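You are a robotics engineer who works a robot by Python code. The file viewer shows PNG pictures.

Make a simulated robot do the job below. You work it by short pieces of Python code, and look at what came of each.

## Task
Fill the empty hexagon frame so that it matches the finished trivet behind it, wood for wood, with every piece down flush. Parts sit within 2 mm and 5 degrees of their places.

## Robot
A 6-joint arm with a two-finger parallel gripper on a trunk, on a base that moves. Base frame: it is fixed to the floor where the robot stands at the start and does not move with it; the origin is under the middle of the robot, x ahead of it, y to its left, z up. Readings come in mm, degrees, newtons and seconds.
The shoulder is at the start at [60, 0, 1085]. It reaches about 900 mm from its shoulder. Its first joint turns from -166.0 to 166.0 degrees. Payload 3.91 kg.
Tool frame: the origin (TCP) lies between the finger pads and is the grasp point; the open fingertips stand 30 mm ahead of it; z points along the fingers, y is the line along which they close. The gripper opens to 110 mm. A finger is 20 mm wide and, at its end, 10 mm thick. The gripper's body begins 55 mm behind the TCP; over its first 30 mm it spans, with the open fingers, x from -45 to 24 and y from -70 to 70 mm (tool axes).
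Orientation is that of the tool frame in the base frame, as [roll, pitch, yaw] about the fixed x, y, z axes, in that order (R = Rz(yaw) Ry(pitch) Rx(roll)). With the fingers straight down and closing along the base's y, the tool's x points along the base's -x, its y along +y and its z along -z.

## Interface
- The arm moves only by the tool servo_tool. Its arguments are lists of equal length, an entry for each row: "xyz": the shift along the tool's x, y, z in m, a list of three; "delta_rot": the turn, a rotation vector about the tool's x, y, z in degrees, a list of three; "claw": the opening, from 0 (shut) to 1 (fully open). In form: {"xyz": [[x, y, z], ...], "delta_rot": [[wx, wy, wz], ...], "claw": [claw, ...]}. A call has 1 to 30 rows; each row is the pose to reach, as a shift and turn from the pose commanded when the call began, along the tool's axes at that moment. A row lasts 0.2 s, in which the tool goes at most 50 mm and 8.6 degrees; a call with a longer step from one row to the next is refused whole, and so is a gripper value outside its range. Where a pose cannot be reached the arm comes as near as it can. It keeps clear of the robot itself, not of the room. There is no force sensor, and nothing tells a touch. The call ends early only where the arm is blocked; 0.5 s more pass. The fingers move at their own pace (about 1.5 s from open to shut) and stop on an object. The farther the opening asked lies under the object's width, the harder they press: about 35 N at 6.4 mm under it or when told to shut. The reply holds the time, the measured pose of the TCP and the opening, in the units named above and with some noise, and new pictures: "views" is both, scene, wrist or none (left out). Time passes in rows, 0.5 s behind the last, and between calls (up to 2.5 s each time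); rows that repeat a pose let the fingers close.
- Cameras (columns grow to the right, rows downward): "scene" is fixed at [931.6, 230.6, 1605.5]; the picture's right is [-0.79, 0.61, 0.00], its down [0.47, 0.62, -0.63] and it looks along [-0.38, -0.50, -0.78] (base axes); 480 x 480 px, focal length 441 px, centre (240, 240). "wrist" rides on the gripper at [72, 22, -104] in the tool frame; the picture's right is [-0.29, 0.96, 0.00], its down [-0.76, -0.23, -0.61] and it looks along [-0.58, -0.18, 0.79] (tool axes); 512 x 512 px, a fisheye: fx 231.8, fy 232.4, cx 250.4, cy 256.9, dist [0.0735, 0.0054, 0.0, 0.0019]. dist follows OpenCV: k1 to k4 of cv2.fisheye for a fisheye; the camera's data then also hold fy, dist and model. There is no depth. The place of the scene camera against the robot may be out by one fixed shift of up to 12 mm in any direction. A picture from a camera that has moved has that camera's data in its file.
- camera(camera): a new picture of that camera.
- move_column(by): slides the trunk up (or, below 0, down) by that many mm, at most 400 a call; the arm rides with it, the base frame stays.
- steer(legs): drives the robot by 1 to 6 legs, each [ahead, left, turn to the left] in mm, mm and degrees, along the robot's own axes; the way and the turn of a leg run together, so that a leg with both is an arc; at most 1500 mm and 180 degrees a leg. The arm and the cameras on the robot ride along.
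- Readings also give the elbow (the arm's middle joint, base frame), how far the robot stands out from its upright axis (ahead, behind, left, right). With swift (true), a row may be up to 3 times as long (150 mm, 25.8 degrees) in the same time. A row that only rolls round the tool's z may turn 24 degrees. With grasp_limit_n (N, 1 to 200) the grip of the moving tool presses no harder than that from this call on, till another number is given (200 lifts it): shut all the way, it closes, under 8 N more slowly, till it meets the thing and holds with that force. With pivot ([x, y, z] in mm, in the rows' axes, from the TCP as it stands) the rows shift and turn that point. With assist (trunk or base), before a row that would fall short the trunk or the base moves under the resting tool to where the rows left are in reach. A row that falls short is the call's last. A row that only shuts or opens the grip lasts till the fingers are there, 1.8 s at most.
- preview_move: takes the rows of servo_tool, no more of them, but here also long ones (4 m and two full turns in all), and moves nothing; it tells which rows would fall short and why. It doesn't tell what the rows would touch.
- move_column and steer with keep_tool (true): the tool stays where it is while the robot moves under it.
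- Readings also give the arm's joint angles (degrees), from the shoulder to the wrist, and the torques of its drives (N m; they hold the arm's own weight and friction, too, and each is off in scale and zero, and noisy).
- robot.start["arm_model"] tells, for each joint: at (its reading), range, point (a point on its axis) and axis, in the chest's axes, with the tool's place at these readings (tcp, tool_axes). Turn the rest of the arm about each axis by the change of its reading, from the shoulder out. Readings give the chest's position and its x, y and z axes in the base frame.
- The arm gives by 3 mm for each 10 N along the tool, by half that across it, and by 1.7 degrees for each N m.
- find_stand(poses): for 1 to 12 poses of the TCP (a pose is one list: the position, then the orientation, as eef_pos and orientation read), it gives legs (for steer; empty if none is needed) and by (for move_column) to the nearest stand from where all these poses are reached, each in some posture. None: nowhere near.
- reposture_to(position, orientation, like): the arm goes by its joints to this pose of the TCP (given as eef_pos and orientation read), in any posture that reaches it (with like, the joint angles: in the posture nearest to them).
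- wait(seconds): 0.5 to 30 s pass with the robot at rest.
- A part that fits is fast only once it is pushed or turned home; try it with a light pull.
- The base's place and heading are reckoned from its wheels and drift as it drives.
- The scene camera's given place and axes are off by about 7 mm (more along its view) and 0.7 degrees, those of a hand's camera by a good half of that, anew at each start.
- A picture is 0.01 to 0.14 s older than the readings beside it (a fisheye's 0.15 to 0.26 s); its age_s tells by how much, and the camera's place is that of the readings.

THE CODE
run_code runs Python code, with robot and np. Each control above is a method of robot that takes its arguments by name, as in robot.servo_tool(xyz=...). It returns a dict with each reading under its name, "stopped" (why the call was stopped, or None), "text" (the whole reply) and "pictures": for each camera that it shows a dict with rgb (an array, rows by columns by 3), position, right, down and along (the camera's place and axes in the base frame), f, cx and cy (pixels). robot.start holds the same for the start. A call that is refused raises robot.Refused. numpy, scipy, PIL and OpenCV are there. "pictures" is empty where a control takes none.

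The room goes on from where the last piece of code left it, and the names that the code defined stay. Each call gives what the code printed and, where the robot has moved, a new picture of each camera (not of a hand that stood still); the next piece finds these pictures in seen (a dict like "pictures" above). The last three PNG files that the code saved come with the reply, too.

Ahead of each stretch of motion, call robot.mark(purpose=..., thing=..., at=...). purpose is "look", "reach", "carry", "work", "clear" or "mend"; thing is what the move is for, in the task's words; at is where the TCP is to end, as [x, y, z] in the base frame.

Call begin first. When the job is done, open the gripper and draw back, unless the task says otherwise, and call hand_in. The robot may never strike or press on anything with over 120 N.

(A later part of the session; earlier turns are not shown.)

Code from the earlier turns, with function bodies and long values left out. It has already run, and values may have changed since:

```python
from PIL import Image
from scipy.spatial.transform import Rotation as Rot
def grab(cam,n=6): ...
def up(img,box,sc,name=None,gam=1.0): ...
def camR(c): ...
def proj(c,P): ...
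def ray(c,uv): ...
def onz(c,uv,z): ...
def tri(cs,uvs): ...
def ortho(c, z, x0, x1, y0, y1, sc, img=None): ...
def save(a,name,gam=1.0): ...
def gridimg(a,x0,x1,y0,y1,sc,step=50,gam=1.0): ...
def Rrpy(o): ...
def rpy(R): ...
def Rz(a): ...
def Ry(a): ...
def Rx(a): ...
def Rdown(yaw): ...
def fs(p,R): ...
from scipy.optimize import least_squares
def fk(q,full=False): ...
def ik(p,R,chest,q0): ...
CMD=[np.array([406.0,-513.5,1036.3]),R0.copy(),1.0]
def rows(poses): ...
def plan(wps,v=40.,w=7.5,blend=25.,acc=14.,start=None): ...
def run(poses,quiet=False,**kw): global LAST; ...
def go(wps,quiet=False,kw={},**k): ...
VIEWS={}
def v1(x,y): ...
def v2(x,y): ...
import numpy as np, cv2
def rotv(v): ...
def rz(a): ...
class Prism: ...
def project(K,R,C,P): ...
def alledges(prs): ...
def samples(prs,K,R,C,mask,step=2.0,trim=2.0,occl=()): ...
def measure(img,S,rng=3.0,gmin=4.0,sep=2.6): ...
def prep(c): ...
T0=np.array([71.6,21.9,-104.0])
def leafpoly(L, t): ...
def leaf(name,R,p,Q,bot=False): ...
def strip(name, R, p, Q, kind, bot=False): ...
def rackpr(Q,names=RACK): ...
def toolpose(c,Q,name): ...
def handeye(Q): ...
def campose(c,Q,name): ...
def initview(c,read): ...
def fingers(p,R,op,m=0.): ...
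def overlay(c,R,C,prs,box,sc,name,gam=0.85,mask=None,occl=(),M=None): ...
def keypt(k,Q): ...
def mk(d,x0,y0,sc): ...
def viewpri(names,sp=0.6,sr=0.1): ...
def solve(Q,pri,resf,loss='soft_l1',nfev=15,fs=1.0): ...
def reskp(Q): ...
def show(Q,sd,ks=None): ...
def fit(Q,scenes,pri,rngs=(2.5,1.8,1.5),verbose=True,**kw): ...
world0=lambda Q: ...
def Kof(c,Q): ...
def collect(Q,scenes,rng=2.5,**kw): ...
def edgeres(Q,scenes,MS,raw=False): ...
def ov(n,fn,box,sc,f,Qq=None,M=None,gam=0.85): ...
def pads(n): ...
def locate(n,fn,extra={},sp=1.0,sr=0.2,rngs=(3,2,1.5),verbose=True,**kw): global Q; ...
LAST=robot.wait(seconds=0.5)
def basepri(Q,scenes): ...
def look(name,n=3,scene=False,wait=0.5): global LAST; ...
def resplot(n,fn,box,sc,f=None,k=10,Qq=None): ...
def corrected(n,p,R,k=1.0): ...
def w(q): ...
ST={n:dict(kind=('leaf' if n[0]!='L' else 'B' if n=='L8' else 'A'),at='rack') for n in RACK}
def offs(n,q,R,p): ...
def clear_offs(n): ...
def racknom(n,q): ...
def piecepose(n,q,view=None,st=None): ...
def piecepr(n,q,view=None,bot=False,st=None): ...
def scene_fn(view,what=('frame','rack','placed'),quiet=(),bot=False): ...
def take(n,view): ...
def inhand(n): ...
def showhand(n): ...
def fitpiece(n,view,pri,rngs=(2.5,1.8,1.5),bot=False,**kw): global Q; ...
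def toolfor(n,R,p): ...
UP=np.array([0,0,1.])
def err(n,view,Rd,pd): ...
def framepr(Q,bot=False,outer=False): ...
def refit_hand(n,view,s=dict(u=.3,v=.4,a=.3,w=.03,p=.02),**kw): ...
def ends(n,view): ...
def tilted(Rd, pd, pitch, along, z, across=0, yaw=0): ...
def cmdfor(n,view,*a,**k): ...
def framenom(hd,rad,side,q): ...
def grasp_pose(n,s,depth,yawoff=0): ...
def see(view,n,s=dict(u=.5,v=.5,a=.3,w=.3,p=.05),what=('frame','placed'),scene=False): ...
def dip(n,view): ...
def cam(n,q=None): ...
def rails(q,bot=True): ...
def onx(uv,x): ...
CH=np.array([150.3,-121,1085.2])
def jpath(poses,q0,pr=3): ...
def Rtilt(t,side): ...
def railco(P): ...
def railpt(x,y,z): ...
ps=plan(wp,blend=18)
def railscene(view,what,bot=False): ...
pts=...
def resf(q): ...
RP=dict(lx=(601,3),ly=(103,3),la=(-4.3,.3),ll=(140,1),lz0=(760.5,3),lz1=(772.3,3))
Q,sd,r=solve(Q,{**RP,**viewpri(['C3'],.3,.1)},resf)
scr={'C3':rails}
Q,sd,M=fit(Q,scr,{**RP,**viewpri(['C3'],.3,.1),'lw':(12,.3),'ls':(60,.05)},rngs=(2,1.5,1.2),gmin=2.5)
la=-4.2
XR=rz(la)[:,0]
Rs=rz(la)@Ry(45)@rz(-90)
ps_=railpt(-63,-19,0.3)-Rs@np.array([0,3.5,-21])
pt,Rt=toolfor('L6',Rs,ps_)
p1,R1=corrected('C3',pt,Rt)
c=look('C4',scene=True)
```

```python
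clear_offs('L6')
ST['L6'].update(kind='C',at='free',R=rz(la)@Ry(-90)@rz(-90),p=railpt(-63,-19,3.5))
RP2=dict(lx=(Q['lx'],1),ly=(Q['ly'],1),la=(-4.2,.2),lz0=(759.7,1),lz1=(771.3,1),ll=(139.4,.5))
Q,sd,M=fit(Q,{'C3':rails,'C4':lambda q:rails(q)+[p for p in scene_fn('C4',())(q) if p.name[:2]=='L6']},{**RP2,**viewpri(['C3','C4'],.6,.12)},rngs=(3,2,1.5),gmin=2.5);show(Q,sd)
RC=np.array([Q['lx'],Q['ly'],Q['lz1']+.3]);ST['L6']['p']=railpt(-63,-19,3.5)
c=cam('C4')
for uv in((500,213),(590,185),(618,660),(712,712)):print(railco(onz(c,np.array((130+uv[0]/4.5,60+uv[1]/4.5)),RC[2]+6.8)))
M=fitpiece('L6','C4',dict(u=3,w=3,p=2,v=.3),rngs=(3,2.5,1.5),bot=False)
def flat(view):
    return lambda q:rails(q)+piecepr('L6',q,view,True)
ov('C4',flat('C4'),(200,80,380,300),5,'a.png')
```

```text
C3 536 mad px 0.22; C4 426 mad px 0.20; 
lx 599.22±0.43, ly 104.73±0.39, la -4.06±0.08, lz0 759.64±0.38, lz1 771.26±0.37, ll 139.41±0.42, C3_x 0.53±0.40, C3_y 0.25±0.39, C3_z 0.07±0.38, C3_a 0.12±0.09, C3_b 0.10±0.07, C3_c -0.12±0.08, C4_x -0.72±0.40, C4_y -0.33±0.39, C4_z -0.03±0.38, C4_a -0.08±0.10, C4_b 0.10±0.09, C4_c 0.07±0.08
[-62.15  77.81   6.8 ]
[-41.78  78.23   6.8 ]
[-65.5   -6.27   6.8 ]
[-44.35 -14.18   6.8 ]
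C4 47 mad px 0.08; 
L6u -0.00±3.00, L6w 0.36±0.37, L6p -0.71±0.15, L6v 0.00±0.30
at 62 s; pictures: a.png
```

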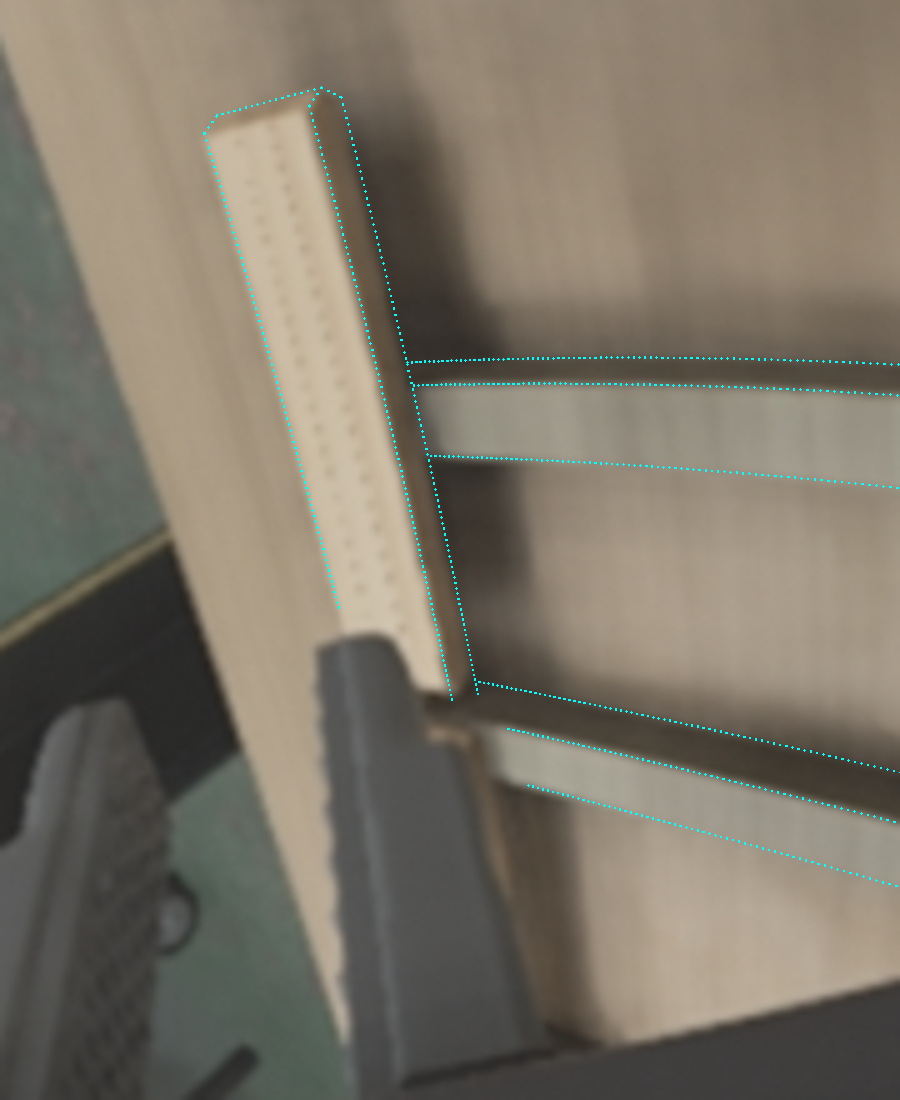

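```python
BETA=13.
Rh_=Rtilt(-(90-BETA),-90)
OPH=15.
def tcp_from_tipcorner(P,R,op):  # P: middle of the lower finger's outer tip edge
    return P-R@np.array([0,-(op/2+10),30])
ph=tcp_from_tipcorner(railpt(-92,10,-12+28),Rh_,OPH);print(ph,rpy(Rh_))
qn=np.array(LAST['joint angles'])
qh,e=ik(ph,Rh_,CH,[-67,83,0,108,68,-79,100]);print(qh,e)
def jclear(qa,qb,n=13,extra=None):
    for s in np.linspace(0,1,n):
        q=qa+(qb-qa)*s;P,R,pts=fk(q,True);P=P+CH
        body=np.array([P+R@np.array([x,y,z]) for x in(-45,24) for y in(-70,70) for z in(-55,-110)]);b=body[body[:,2].argmin()]
        print('tip',railco(P+R[:,2]*30).round(0),'body low',railco(b).round(0),'cam',railco(P+R@T0).round(0),'wrist',(pts[4]+CH).round(0),'' if extra is None else extra(P,R))
jclear(qn,qh)
print(robot.preview_move(**rows([(ph,Rh_,OPH/110)]))['text'])
```

```text
[482.97 123.29 811.36] [103.    0.   85.8]
[-74.13  78.95   0.   110.11  76.42 -78.97  99.06] 2.2737367544323206e-13
tip [-36.   8.  57.] body low [ 74. -36.  68.] cam [ 73.  80. 137.] wrist [728. 104. 996.] 
tip [-50.  54.  15.] body low [56.  4. 36.] cam [ 50. 115. 114.] wrist [693. 132. 972.] 
tip [-63.  94. -22.] body low [37. 37. 10.] cam [ 26. 143.  93.] wrist [656. 156. 951.] 
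tip [-73. 124. -52.] body low [ 18.  61. -11.] cam [  2. 164.  75.] wrist [616. 175. 932.] 
tip [-81. 145. -78.] body low [  0.  75. -26.] cam [-23. 177.  60.] wrist [575. 189. 914.] 
tip [-86. 154. -98.] body low [-17.  79. -35.] cam [-47. 182.  48.] wrist [534. 198. 899.] 
tip [ -87.  151. -111.] body low [-171.   97.  -47.] cam [-71. 180.  39.] wrist [493. 202. 886.] 
tip [ -86.  138. -115.] body low [-183.   90.  -65.] cam [-94. 172.  35.] wrist [453. 201. 875.] 
tip [ -83.  116. -109.] body low [-189.   74.  -76.] cam [-117.  158.   35.] wrist [414. 195. 867.] 
tip [-80.  89. -92.] body low [-192.   51.  -78.] cam [-140.  140.   40.] wrist [377. 186. 861.] 
tip [-78.  60. -62.] body low [-191.   23.  -69.] cam [-164.  121.   50.] wrist [343. 173. 857.] 
tip [-80.  33. -20.] body low [-189.   -7.  -48.] cam [-188.  101.   66.] wrist [312. 157. 856.] 
tip [-88.  10.  33.] body low [-187.  -35.  -16.] cam [-214.   82.   85.] wrist [284. 138. 857.] 
would fall short: row 1 (row 1: joint 6 at its end (1 is at the shoulder); short by 56.0 mm and 62.0 degrees; another posture of the arm reaches the last pose; with assist the robot looks for a place from which the rows are in reach)
at 62 s; pictures: scene, wrist
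```

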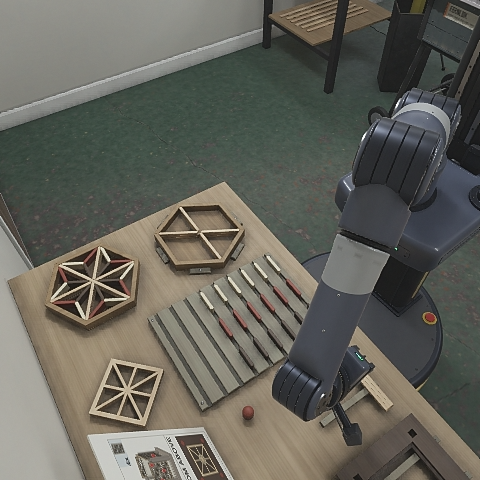

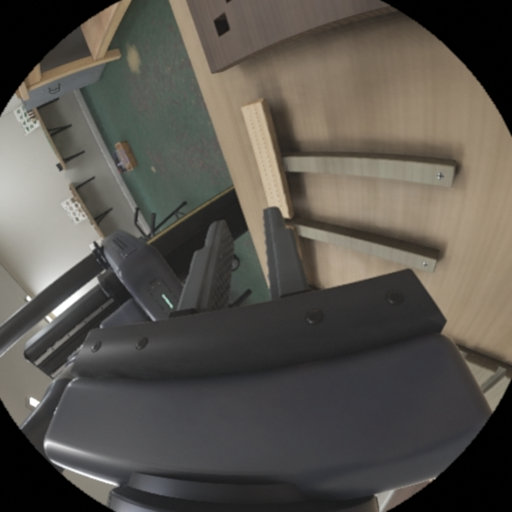

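```python
def wristpath(pa,Ra,qa,pb,Rb,qb,posf,ca,cb,w=7.0,v=42.,acc=2.0):
    qa,_=ik(pa,Ra,CH,qa);qb,_=ik(pb,Rb,CH,qb);S=np.linspace(0,1,161);out=[];q=qa.copy()
    for s in S:
        q[4:]=qa[4:]+(qb[4:]-qa[4:])*s;tgt=posf(s)
        def f(x):
            qq=q.copy();qq[[0,1,3]]=x;return fk(qq)[0]+CH-tgt
        q[[0,1,3]]=least_squares(f,q[[0,1,3]]).x;out.append((tgt,fk(q)[1],q.copy()))
    ds=np.array([max(np.degrees(Rot.from_matrix(a[1].T@b[1]).magnitude()),np.linalg.norm(a[0]-b[0])*w/v) for a,b in zip(out[:-1],out[1:])]);L=np.r_[0,np.cumsum(ds)]
    U=np.minimum(w,np.sqrt(2*acc*np.minimum(L,L[-1]-L)));T=np.r_[0,np.cumsum(ds/((U[:-1]+U[1:])/2))];n=int(np.ceil(T[-1]));ps=[];qs=[]
    Qs=np.array([o[2] for o in out])
    for k in range(1,n+1):
        s=np.interp(k/n*T[-1],T,S);q=np.array([np.interp(s,S,Qs[:,j]) for j in range(7)]);u,_,vt=np.linalg.svd(fk(q)[1])
        ps.append((posf(s),u@vt,ca+(cb-ca)*s));qs.append(q)
    ps[-1]=(pb,Rb,cb);return ps,np.array(qs)
def report(ps,qs,extra=None):
    for (P,R,_),q in list(zip(ps,qs))[::2]+[(ps[-1],qs[-1])]:
        body=np.array([P+R@np.array([x,y,z]) for x in(-45,24) for y in(-70,70) for z in(-55,-110)]);b=body[body[:,2].argmin()]
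        print('tip',railco(P+R[:,2]*30).round(0),'body low',railco(b).round(0),'cam',railco(P+R@T0).round(0),'q',q.round(0),'' if extra is None else extra(P,R))
pa=CMD[0].copy()
ps,qs=wristpath(pa,CMD[1],qn,ph,Rh_,qh,lambda s:pa+(ph-pa)*s+UP*55*np.sin(np.pi*s**1.6),23/110,OPH/110)
report(ps,qs);print(len(ps),qs[:,5].round(0))
print(robot.preview_move(**rows(ps))['text'])
```

```text
tip [-36.   9.  54.] body low [ 73. -37.  66.] cam [ 73.  79. 136.] q [-23.  70.   0.  62.  19.  89. 110.] 
tip [-40.  12.  53.] body low [ 64. -44.  71.] cam [ 68.  69. 147.] q [-22.  65.   0.  69.  23.  80. 110.] 
tip [-45.  16.  54.] body low [ 45. -55.  84.] cam [ 52.  51. 167.] q [-22.  58.   0.  82.  28.  63. 108.] 
tip [-49.  19.  59.] body low [ 23. -65. 102.] cam [ 29.  38. 190.] q [-23.  51.   0.  94.  34.  46. 107.] 
tip [-53.  19.  67.] body low [ -1. -71. 123.] cam [ -3.  31. 211.] q [-27.  45.   0. 105.  40.  28. 106.] 
tip [-58.  18.  76.] body low [-154.  -18.  135.] cam [-39.  32. 227.] q [-33.  41.   0. 113.  46.  10. 105.] 
tip [-63.  17.  82.] body low [-171.  -13.  120.] cam [-77.  40. 233.] q [-41.  40.   0. 119.  53.  -9. 104.] 
tip [-68.  14.  81.] body low [-183.  -13.   98.] cam [-114.   51.  223.] q [-51.  43.   0. 122.  59. -28. 102.] 
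tip [-74.  12.  73.] body low [-189.  -16.   70.] cam [-147.   64.  197.] q [-59.  51.   0. 122.  64. -44. 101.] 
tip [-79.  10.  59.] body low [-191.  -23.   38.] cam [-176.   74.  160.] q [-66.  61.   0. 119.  69. -58. 100.] 
tip [-84.  10.  44.] body low [-189.  -31.    5.] cam [-201.   80.  115.] q [-72.  72.   0. 114.  74. -71. 100.] 
tip [-88.  10.  34.] body low [-187.  -34.  -13.] cam [-212.   81.   88.] q [-74.  78.   0. 111.  76. -78.  99.] 
tip [-88.  10.  33.] body low [-187.  -35.  -16.] cam [-214.   82.   85.] q [-74.  79.   0. 110.  76. -79.  99.] 
24 [ 89.  85.  80.  72.  63.  55.  46.  37.  28.  19.  10.   0.  -9. -19. -28. -36. -44. -51. -58. -65. -71. -75. -78. -79.]
every row is in reach
at 62 s; pictures: scene, wrist
```

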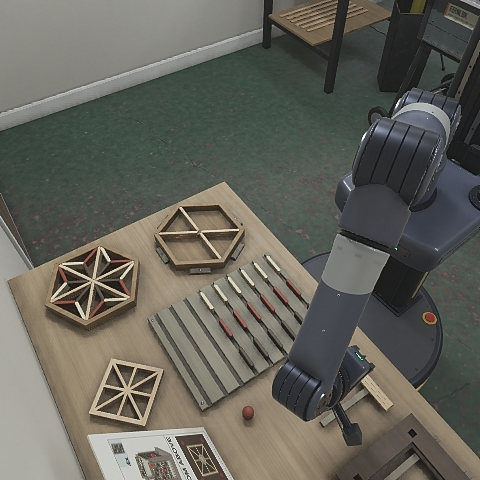

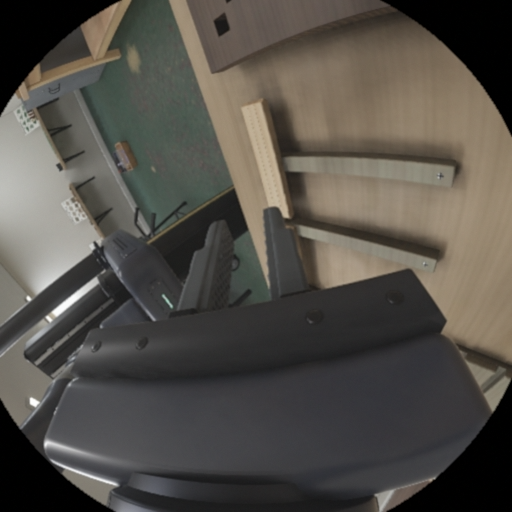

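```python
ph=tcp_from_tipcorner(railpt(-84,10,-12+12),Rh_,OPH);qh,e=ik(ph,Rh_,CH,qh)
ps,qs=wristpath(pa,CMD[1],qn,ph,Rh_,qh,lambda s:pa+(ph-pa)*s+UP*60*np.sin(np.pi*s**1.8),23/110,OPH/110)
t=robot.preview_move(**rows(ps))['text'];print(t,len(ps));report(ps[-8:],qs[-8:])
assert t.startswith('every')
robot.mark(purpose="reach",thing="top long strip, by its plain edge",at=(ph+XR*26-UP*11).tolist())
run(ps)
c=look('C5',scene=True)
ov('C5',flat('C5'),(60,0,460,320),3.4,'a.png')
```

```text
every row is in reach 24
tip [-67.  12.  68.] body low [-183.  -17.   65.] cam [-141.   64.  192.] q [-58.  52.   0. 121.  63. -44. 102.] 
tip [-72.  10.  52.] body low [-184.  -23.   30.] cam [-169.   75.  152.] q [-65.  62.   0. 118.  68. -58. 101.] 
tip [-77.  10.  31.] body low [-182.  -31.   -7.] cam [-193.   80.  103.] q [-70.  74.   0. 113.  72. -71. 100.] 
tip [-80.  10.  19.] body low [-179.  -35.  -29.] cam [-204.   82.   73.] q [-72.  81.   0. 108.  74. -78.  99.] 
tip [-80.  10.  17.] body low [-179.  -35.  -32.] cam [-206.   82.   69.] q [-72.  82.   0. 108.  75. -79.  99.] 
t 67.4 n 24 cmd [490.95 122.7  795.36] err [0.55 0.8  0.04] [ 0.1  -0.01 -0.1 ] open 15.3 q [-72.3, 81.4, 0.0, 108.0, 74.7, -79.3, 99.5] tau [0.64, -16.49, 0.06, 2.03, 0.03, -1.25, 0.1] chest [149.9, -119.5, 1084.2]
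at 68 s; pictures: scene, wrist, a.png
```

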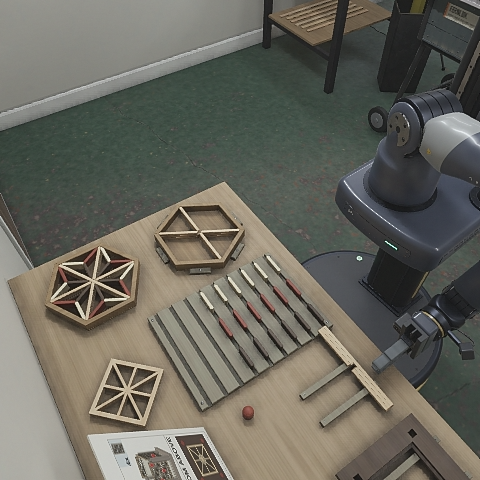

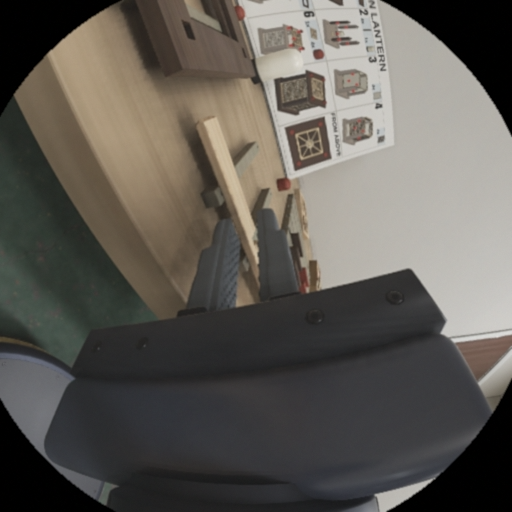

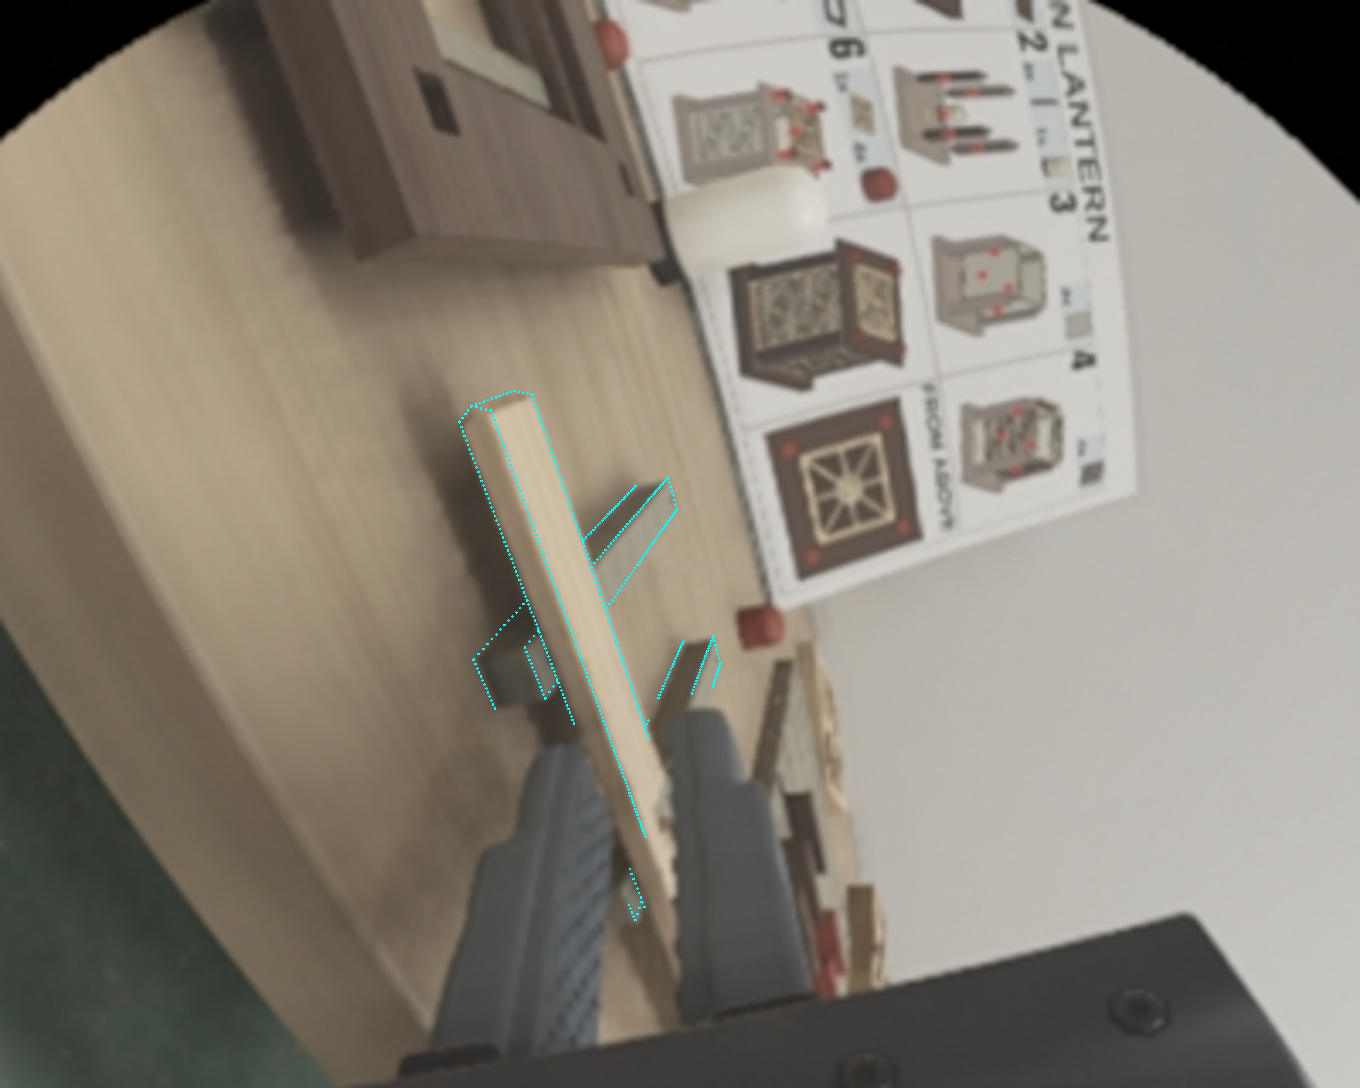

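```python
VIEWS['Stmp']=VIEWS['C5']['scene'];VIEWS['Stmp'].pop('mask',None)
scr={'C3':rails,'C4':flat('C4'),'C5':flat('C5'),'Stmp':flat('C5')}
RP2=dict(lx=(Q['lx'],1),ly=(Q['ly'],1),la=(-4.2,.2),lz0=(759.7,1),lz1=(771.3,1),ll=(139.4,.5),L6u=(0,3),L6w=(0,3),L6p=(0,2),L6v=(0,.4),sx=(Q['sx'],2),sy=(Q['sy'],2))
q,sd,M=fit(Q,scr,{**RP2,**viewpri(['C3','C4','C5'],.7,.12)},rngs=(2,1.5,1.2),gmin=3,sep=2.0);show(q,sd)
q['sx'],q['sy']=Q['sx'],Q['sy'];Q=q
c=VIEWS['C5'];c['p'],c['R']=toolpose(c,Q,'C5');print(c['p']-c['cmd'][0],np.degrees(Rot.from_matrix(c['R']@c['cmd'][1].T).as_rotvec()))
Rs,ps_=piecepose('L6',Q)
for x in(-99,-29,0,99):print(x,railco(ps_+Rs@np.array([x,-3.4,0])))
print('table',Q['lz0']-RC[2],'rail',Q['lz1']-RC[2])
a=ov('C5',flat('C5'),(180,105,300,290),6,None);b=ov('Stmp',flat('C5'),(290,315,400,435),8,None,q)
im=Image.new('RGB',(1600,1110));im.paste(a,(0,0));im.paste(b,(720,0));im.save('a.png')
```

```text
C3 528 mad px 0.21; C4 577 mad px 0.25; C5 274 mad px 0.31; Stmp 104 mad px 0.08; 
lx 599.22±0.39, ly 104.64±0.37, la -4.05±0.06, lz0 759.54±0.28, lz1 771.18±0.28, ll 139.83±0.36, L6u 0.08±0.39, L6w 0.85±0.40, L6p -0.31±0.09, L6v -0.06±0.27, sx 8.97±0.44, sy -1.03±0.38, C3_x 0.74±0.40, C3_y 0.14±0.37, C3_z 0.02±0.30, C3_a 0.14±0.09, C3_b 0.10±0.07, C3_c -0.11±0.07, C4_x -0.23±0.40, C4_y -0.49±0.37, C4_z 0.26±0.29, C4_a 0.08±0.08, C4_b 0.27±0.08, C4_c -0.01±0.07, C5_x -0.24±0.47, C5_y 0.18±0.39, C5_z -0.16±0.32, C5_a 0.08±0.06, C5_b 0.17±0.08, C5_c 0.10±0.08
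[ 0.35  0.45 -0.21] [ 0.32  0.18 -0.14]
-99 [-63.32  79.92   0.04]
-29 [-63.7    9.92   0.04]
0 [-63.85 -19.08   0.04]
99 [ -64.39 -118.08    0.04]
table -12.01494014402067 rail -0.3828042311591844
at 68 s; pictures: a.png
```

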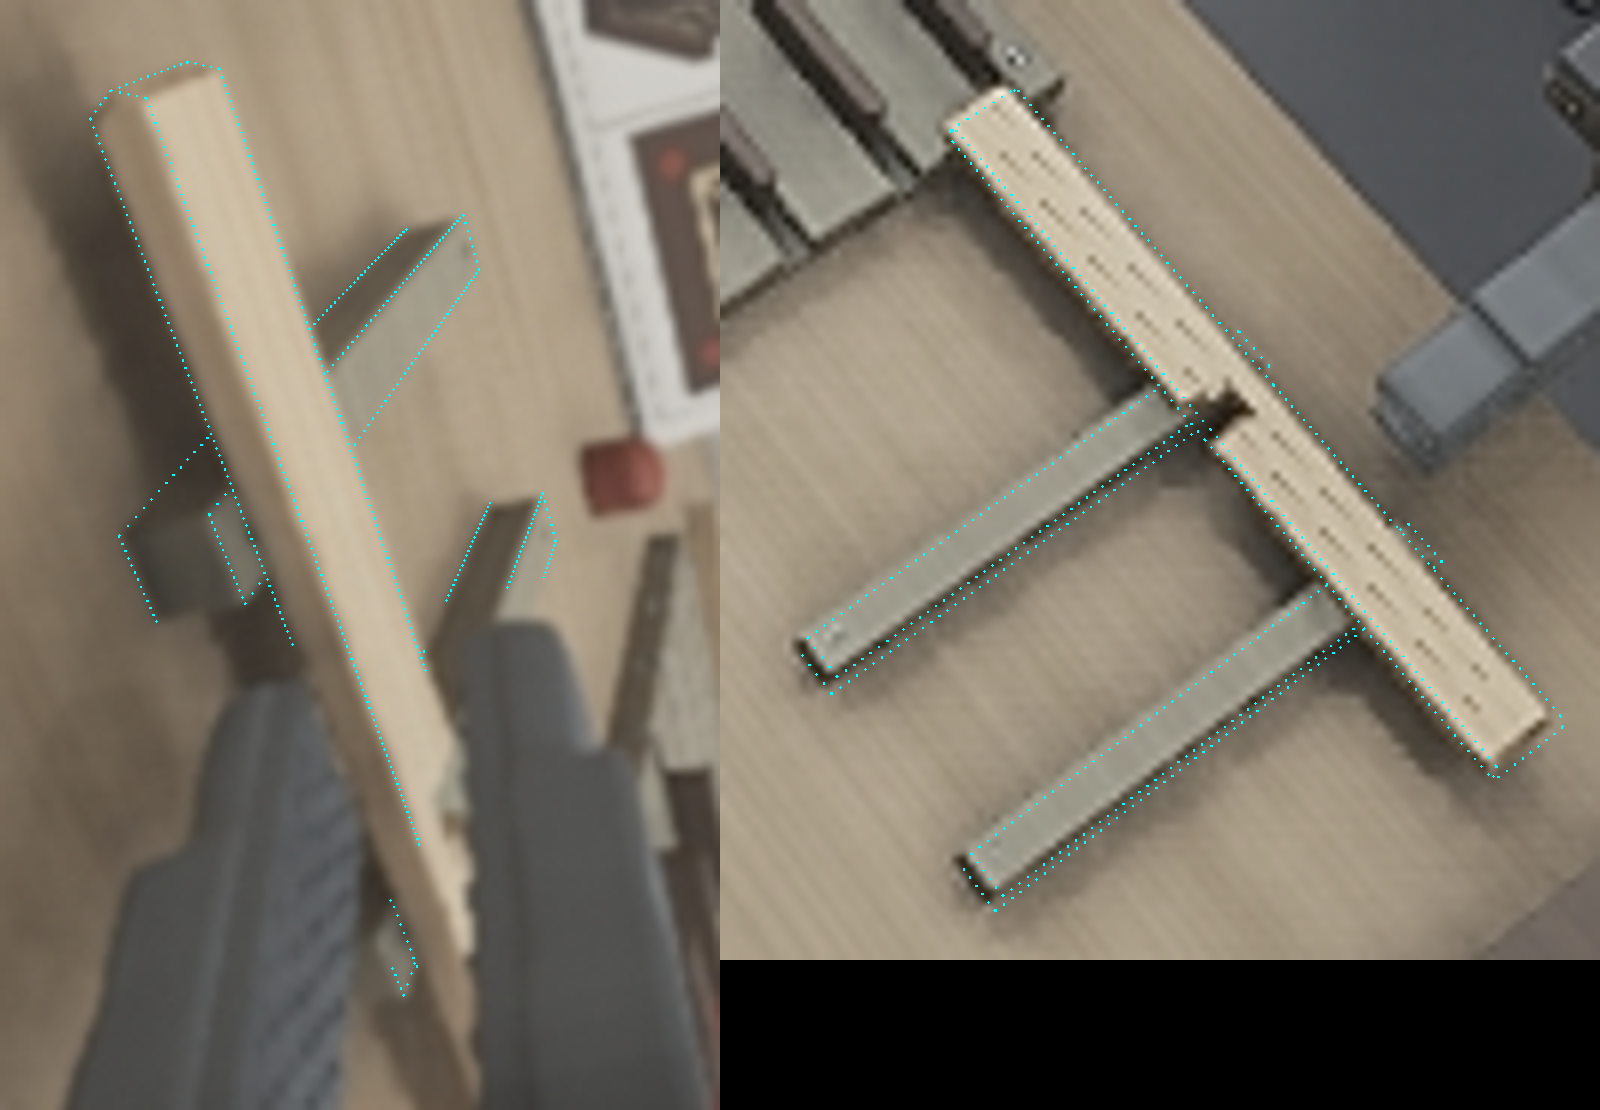

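```python
op=15.3;Rh2=rz(-0.3)@Rh_
w1=corrected('C5',tcp_from_tipcorner(railpt(-71,10,-11.9),Rh2,op),Rh2);w2=corrected('C5',tcp_from_tipcorner(railpt(-58.2,10,-12.0),Rh2,op),Rh2)
go([(*w1,CMD[2],7),(*w2,CMD[2],5)],v=7,acc=3,blend=1.5)
c=look('C6',scene=True);print(c['read']['joint torques'])
q,sd,M=fit(Q,{'C6':flat('C6')},{**viewpri(['C6'],.7,.12),'L6w':(Q['L6w'],2),'L6p':(Q['L6p'],1),'L6v':(Q['L6v'],.3)},rngs=(2,1.5,1.2),gmin=3,sep=2.0);show(q,sd)
p,R=toolpose(c,q,'C6');Rs,ps_=piecepose('L6',q);print('tool-cmd',p-c['cmd'][0],'strip edge in tool',R.T@(ps_+Rs@np.array([-29,-3.4,0])-p),'tip corner',railco(p+R@np.array([0,-(op/2+10),30])))
a=ov('C6',flat('C6'),(180,105,300,290),6,None,q);b=up(c['scene']['rgb'],(290,315,400,435),8)
im=Image.new('RGB',(1600,1110));im.paste(a,(0,0));im.paste(b,(720,0));im.save('a.png')
```

```text
t 69.8 n 8 cmd [516.38 120.5  783.72] err [ 0.22 -0.1   1.68] [ 0.09 -0.2  -0.04] open 15.3 q [-67.1, 83.2, 0.0, 105.4, 69.9, -80.2, 98.2] tau [0.1, -17.99, 0.18, 1.98, 0.02, -1.26, 0.09] chest [150.1, -119.6, 1084.2]
[-0.1, -17.54, 0.01, 1.61, 0.09, -1.21, 0.06]
C6 225 mad px 0.18; 
C6_x 0.09±0.29, C6_y 0.57±0.12, C6_z -0.54±0.20, C6_a 0.03±0.08, C6_b 0.17±0.08, C6_c 0.09±0.08, L6w -1.17±0.54, L6p 0.72±0.23, L6v 0.05±0.22
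tool-cmd [0.64 0.61 0.59] strip edge in tool [-0.32 -7.65 23.25] tip corner [-57.82  10.21 -11.09]
at 70 s; pictures: scene, wrist, a.png
```

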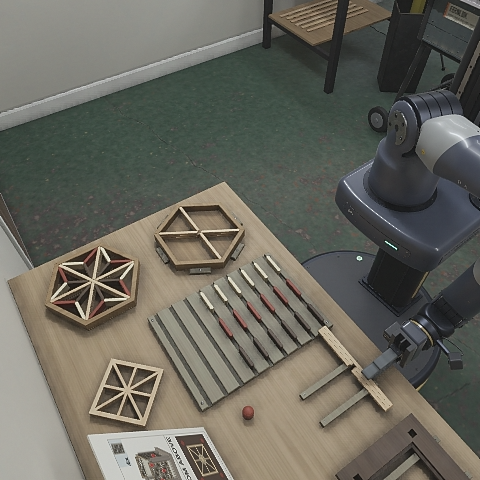

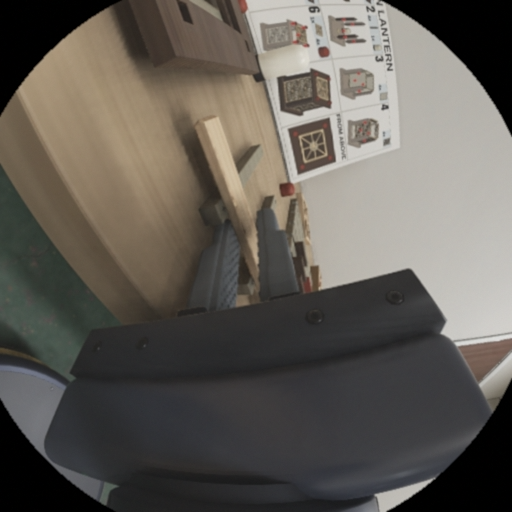

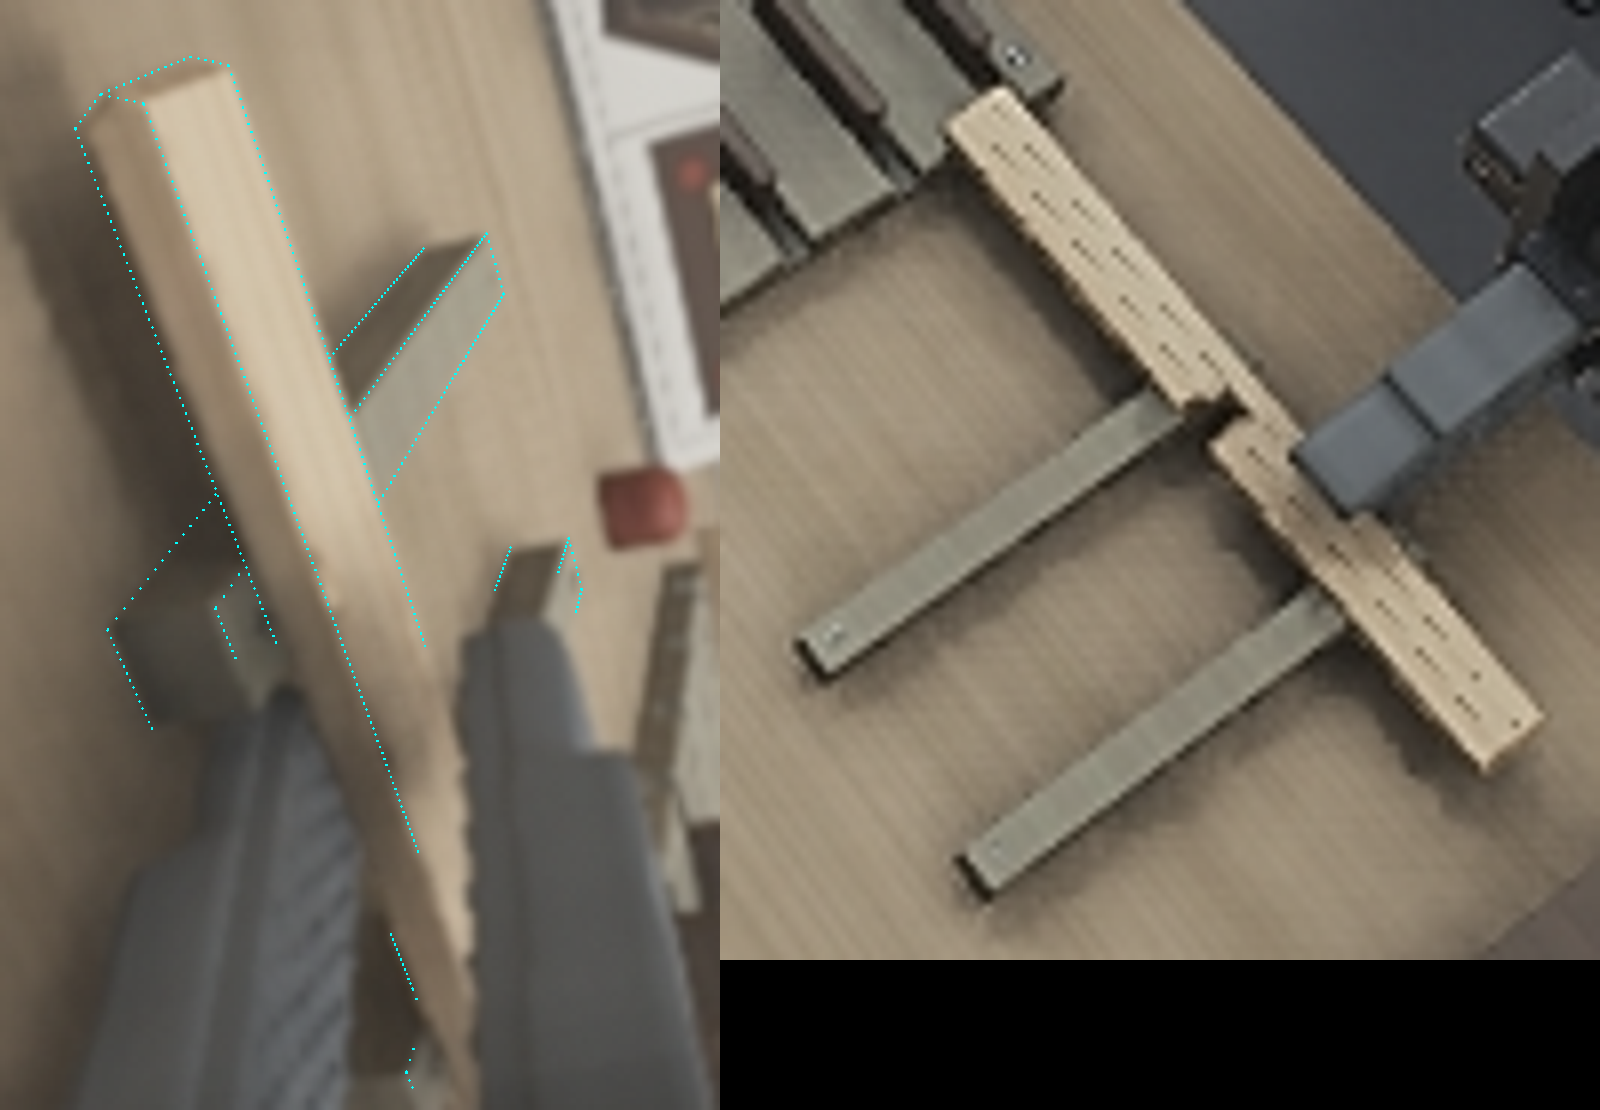

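```python
Q=q
run([(CMD[0]+UP*0.6,CMD[1],0)])
c=look('C7',scene=True);print(c['read']['joint torques'],c['read']['opening'])
clear_offs('L6');ST['L6'].update(at='hand',R=np.diag([-1.,1,-1]),p=np.array([-29.3,0.4,23.3]))
q,sd,M=fit(Q,{'C7':lambda q:rails(q)+[p for p in scene_fn('C7',())(q) if p.name[:2]=='L6']},viewpri(['C7'],.7,.12),rngs=(2,1.5,1.2),gmin=3,sep=2.0);Q=q
c['p'],c['R']=toolpose(c,Q,'C7')
fitpiece('L6','C7',dict(u=2,v=.15,a=.1,w=3,p=3,r=.3),bot=True);showhand('L6')
a=ov('C7',flat('C7'),(180,105,300,290),6,None);b=up(c['scene']['rgb'],(290,315,400,435),8)
im=Image.new('RGB',(1600,1110));im.paste(a,(0,0));im.paste(b,(720,0));im.save('a.png')
```

```text
t 71.1 n 1 cmd [516.38 120.5  784.32] err [-0.28 -0.1   0.78] [-0.01 -0.19 -0.04] open 6.2 q [-67.2, 83.3, 0.0, 105.4, 70.0, -80.3, 98.1] tau [-0.08, -16.9, 0.07, 1.48, 0.09, -1.09, 0.08] chest [150.0, -119.6, 1084.2]
[-0.08, -17.17, 0.01, 1.82, 0.09, -1.04, 0.07] 6.2
C7 123 mad px 0.16; 
C7 94 mad px 0.20; 
L6u -0.71±0.19, L6v -0.01±0.13, L6a 0.05±0.08, L6w -0.68±0.87, L6p -2.15±0.57, L6r 0.05±0.17
L6 in hand p [-28.59   0.39  23.98] rot off (tool axes) [-0.05 -2.15 -0.05]
at 72 s; pictures: scene, wrist, a.png
```

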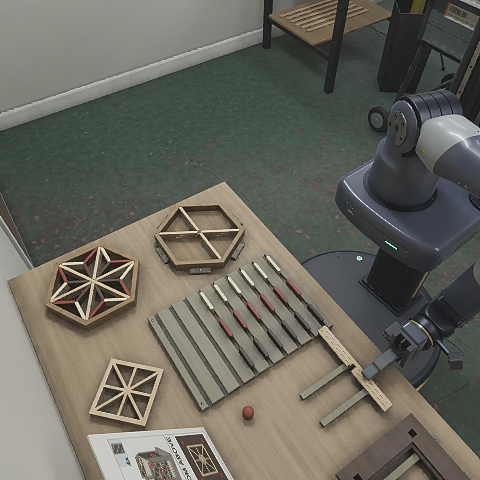

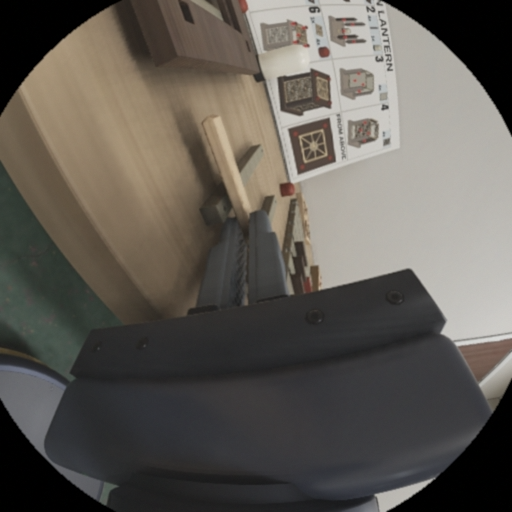

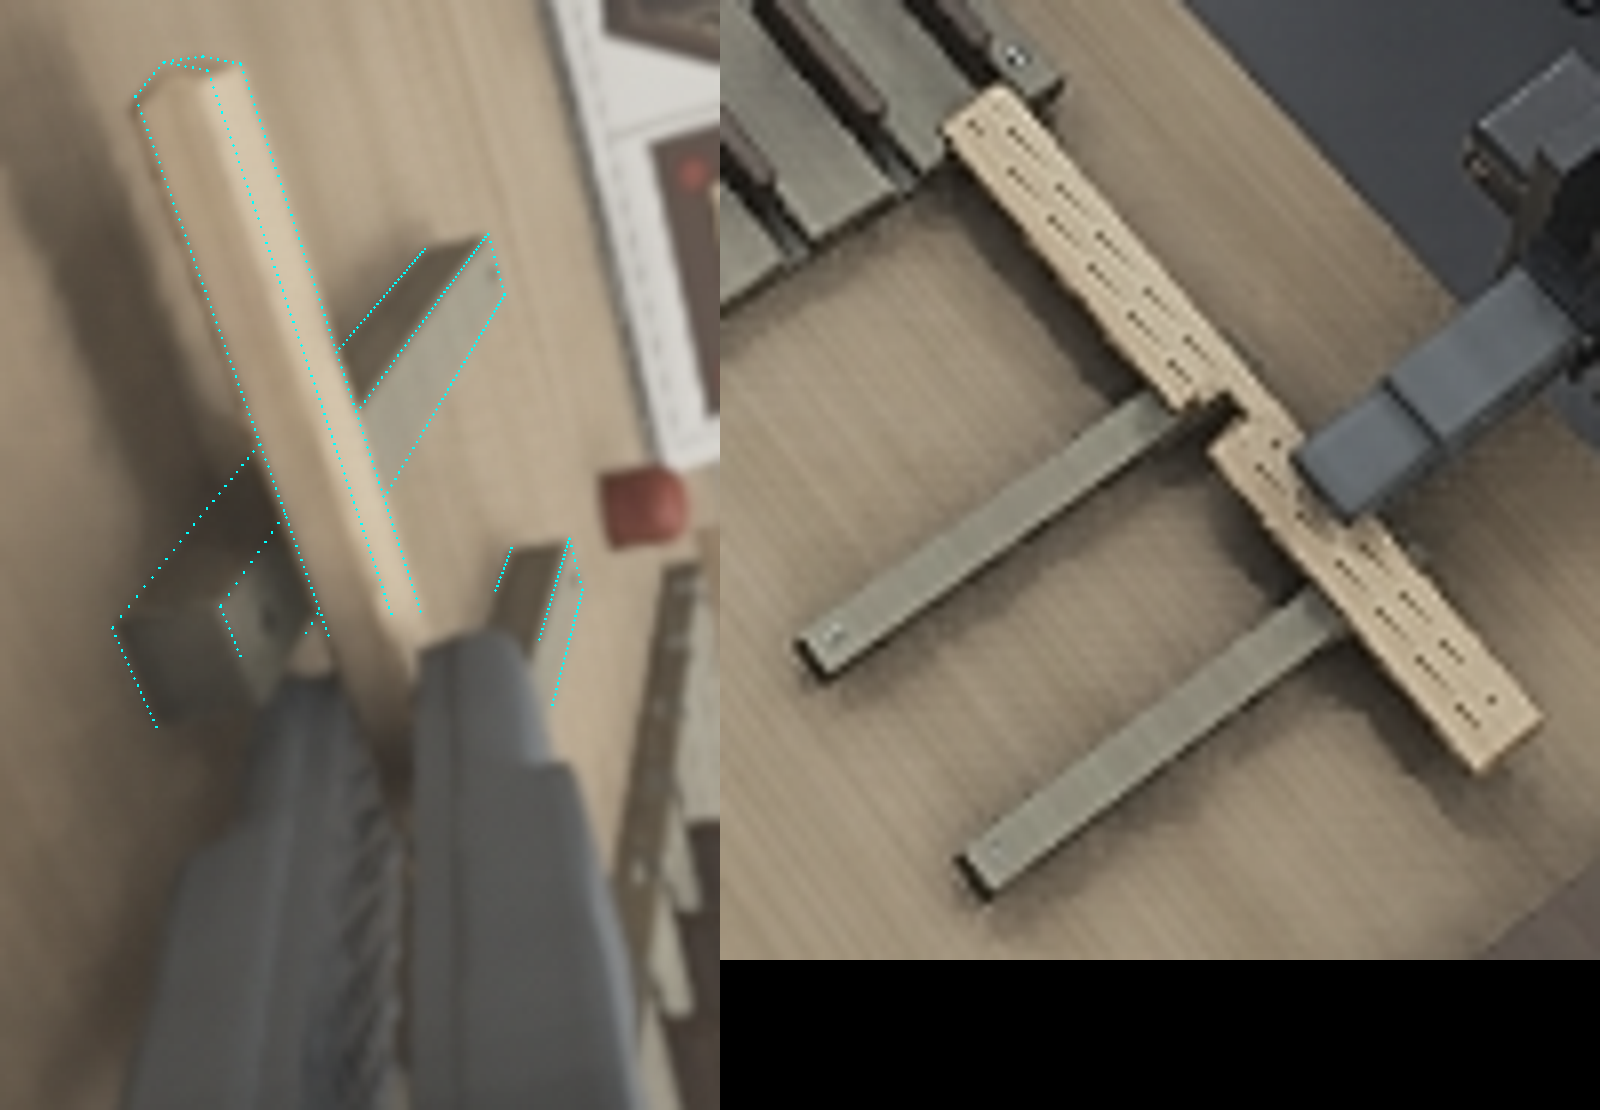

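```python
VIEWS['Stmp']=VIEWS['C7']['scene'];m=np.ones((480,480),np.uint8);cv2.fillPoly(m,[np.array([(359,372),(368,383),(400,360),(392,345)])],0);VIEWS['Stmp']['mask']=m>0
q=dict(Q);q.update(sx=8.97,sy=-1.03,L6w=0,L6p=0.8)
q,sd,M=fit(q,{'Stmp':flat('C7')},dict(sx=(8.97,.3),sy=(-1.03,.3),L6u=(-.7,.2),L6w=(0,3),L6p=(0,3)),rngs=(2,1.5,1.2),gmin=3,sep=1.5);show(q,sd)
q0=dict(q);VIEWS['Stmp0']=VIEWS['C5']['scene']
for k in('L6u','L6w','L6p'):Q[k]=q[k]
Q['L6r']=0;showhand('L6')
Rd,pd=framenom(-150,0,0,Q);pt,Rt=toolfor('L6',*tilted(Rd,pd,1.5,0,27));print(pt,rpy(Rt))
qn=np.array(LAST['joint angles']);pa=CMD[0].copy();pb=pt+UP*40
qb,e=ik(pb,Rt,CH,[34,52,0,87,0,40,120]);print(qb)
def posf(s):
    h=s**2*(3-2*s);h=h**1.3
    base=pa+(pb-pa)*np.array([h,h,0]);base[2]=pa[2]+(pb[2]-pa[2])*s+95*np.sin(np.pi*s**0.6)
    return base
ps,qs=wristpath(pa,CMD[1],qn,pb,Rt,qb,posf,0,0)
def striplow(P,R):
    Rh,ph=inhand('L6');E=np.array([P+R@(ph+Rh@np.array([x,y,z])) for x in(-99,99) for y in(-3.5,3.5) for z in(0,-21)]);return 'strip low',railco(E[E[:,2].argmin()]).round(0).tolist()
report(ps,qs,striplow);print(len(ps));print([striplow(P,R)[1] for P,R,_ in ps[:5]])
print(robot.preview_move(**rows(ps[:30]))['text'])
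```

```text
Stmp 114 mad px 0.10; 
sx 9.33±0.20, sy -1.04±0.09, L6u -0.54±0.18, L6w 0.78±0.21, L6p -0.71±0.11
L6 in hand p [-28.76   0.39  22.52] rot off (tool axes) [ 0.   -0.71 -0.05]
[ 618.73 -368.74  836.53] [-180.     -2.21   25.46]
[ 32.06  50.06   0.    85.47   2.74  43.33 120.5 ]
tip [-55.  10.  17.] body low [-153.  -35.  -32.] cam [-180.   81.   69.] q [-67.  82.   0. 107.  70. -80.  98.] ('strip low', [-41.0, 80.0, 11.0])
tip [-55.  10.  54.] body low [-157.  -33.   11.] cam [-176.   76.  121.] q [-66.  71.   0. 114.  67. -74.  99.] ('strip low', [-43.0, -118.0, 40.0])
tip [-54.  -2.  95.] body low [-163.  -41.   67.] cam [-158.   54.  192.] q [-60.  56.   0. 123.  60. -61. 102.] ('strip low', [-47.0, -126.0, 62.0])
tip [-45. -44. 114.] body low [-160.  -72.  105.] cam [-124.    7.  235.] q [-48.  43.   0. 130.  51. -46. 104.] ('strip low', [-55.0, -163.0, 67.0])
tip [ -30. -109.  119.] body low [-148. -119.  128.] cam [-80. -61. 256.] q [-32.  35.   0. 132.  44. -31. 107.] ('strip low', [-65.0, -220.0, 65.0])
tip [ -12. -183.  118.] body low [-128. -172.  140.] cam [ -36. -139.  263.] q [-14.  31.   0. 131.  37. -19. 109.] ('strip low', [-74.0, -281.0, 61.0])
tip [   8. -264.  112.] body low [-101. -233.  148.] cam [   7. -228.  261.] q [  4.  32.   0. 125.  30.  -6. 111.] ('strip low', [-77.0, -343.0, 57.0])
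tip [  29. -343.  104.] body low [ -72. -301.  152.] cam [  45. -319.  254.] q [ 18.  35.   0. 116.  23.   7. 114.] ('strip low', [-71.0, -406.0, 52.0])
tip [  48. -421.   92.] body low [ -44. -376.  153.] cam [  83. -406.  241.] q [ 29.  41.   0. 103.  15.  22. 117.] ('strip low', [-61.0, -475.0, 50.0])
tip [  56. -468.   78.] body low [ -24. -428.  157.] cam [ 117. -455.  219.] q [ 32.  48.   0.  88.   5.  39. 120.] ('strip low', [-56.0, -525.0, 54.0])
tip [  55. -470.   75.] body low [  48. -555.  158.] cam [ 124. -456.  212.] q [ 32.  50.   0.  85.   3.  43. 121.] ('strip low', [-57.0, -531.0, 58.0])
tip [  55. -470.   75.] body low [  48. -555.  158.] cam [ 124. -456.  212.] q [ 32.  50.   0.  85.   3.  43. 121.] ('strip low', [-57.0, -531.0, 58.0])
21
[[-41.0, 80.0, 11.0], [-43.0, -118.0, 21.0], [-43.0, -118.0, 40.0], [-44.0, -119.0, 54.0], [-47.0, -126.0, 62.0]]
every row is in reach
at 72 s; pictures: scene, wrist
```

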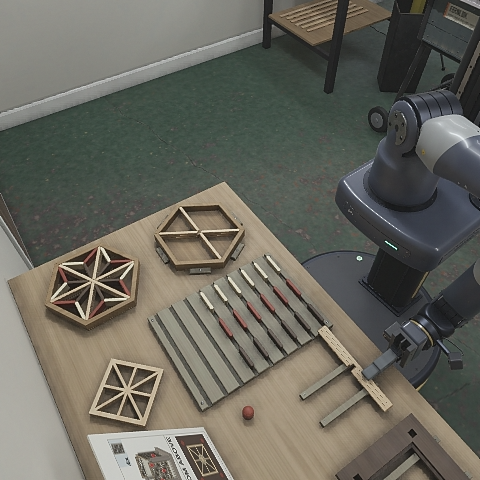

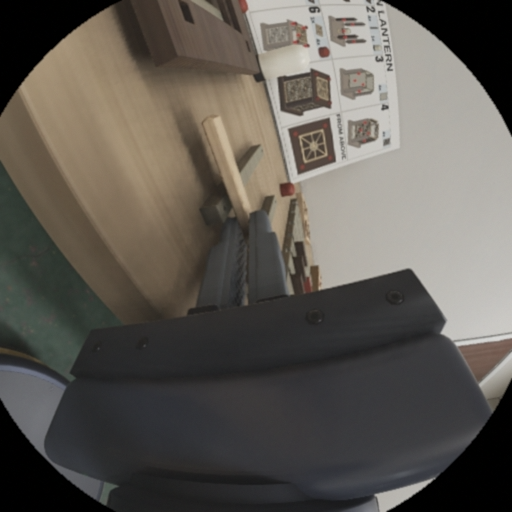

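```python
pf,_=toolfor('L6',Rd,pd)
robot.mark(purpose="carry",thing="top long strip, notch down, into the last diagonal",at=pf.tolist())
run(ps+plan([(pt,Rt,0)],v=14,acc=7,start=[pb,Rt,0]))
c=look('C8',scene=True);locate('C8',scene_fn('C8',('frame','placed')))
fitpiece('L6','C8',dict(u=(Q['L6u'],.7),v=.3,a=.15,w=(Q['L6w'],.4),p=(Q['L6p'],.2)));showhand('L6');err('L6','C8',Rd,pd);ends('L6','C8')
a=ov('C8',scene_fn('C8',('frame','placed','hand')),(90,20,420,350),3,None)
VIEWS['Stmp']=c['scene'];b=ov('Stmp',scene_fn('C8',('frame','hand'),bot=True),(150,180,250,290),7,None)
im=Image.new('RGB',(1690,990));im.paste(a,(0,0));im.paste(b,(990,0));im.save('a.png')
```

```text
t 77.7 n 26 cmd [ 618.73 -368.74  836.53] err [0.67 0.64 1.47] [-0.1  -0.25 -0.27] open 6.2 q [31.9, 54.7, 0.0, 85.3, 2.9, 38.6, 120.6] tau [-0.31, -19.72, 0.07, -4.03, -0.08, -0.13, 0.09] chest [150.4, -121.1, 1084.1]
C8 480 mad px 0.30; 
C8 tool-cmd [0.65 0.89 1.22] [-0.19 -0.42 -0.61] vs reading [-0.57  0.47  0.   -0.05 -0.23 -0.22]
C8 86 mad px 0.62; 
L6u 0.05±0.13, L6v -0.38±0.14, L6a 0.10±0.09, L6w 0.12±0.37, L6p -0.93±0.19
L6 in hand p [-29.35   0.02  23.18] rot off (tool axes) [ 0.   -0.93 -0.1 ]
L6 err along,across,up [-0.54 -1.04 27.4 ] roll,pitch,yaw [ 0.36  1.58 -0.56]
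far top [98.63 -2.   24.66]
far bot [98.06 -1.87  3.67]
near top [-99.71  -0.09  30.13]
near bot [-100.29    0.05    9.14]
at 78 s; pictures: scene, wrist, a.png
```

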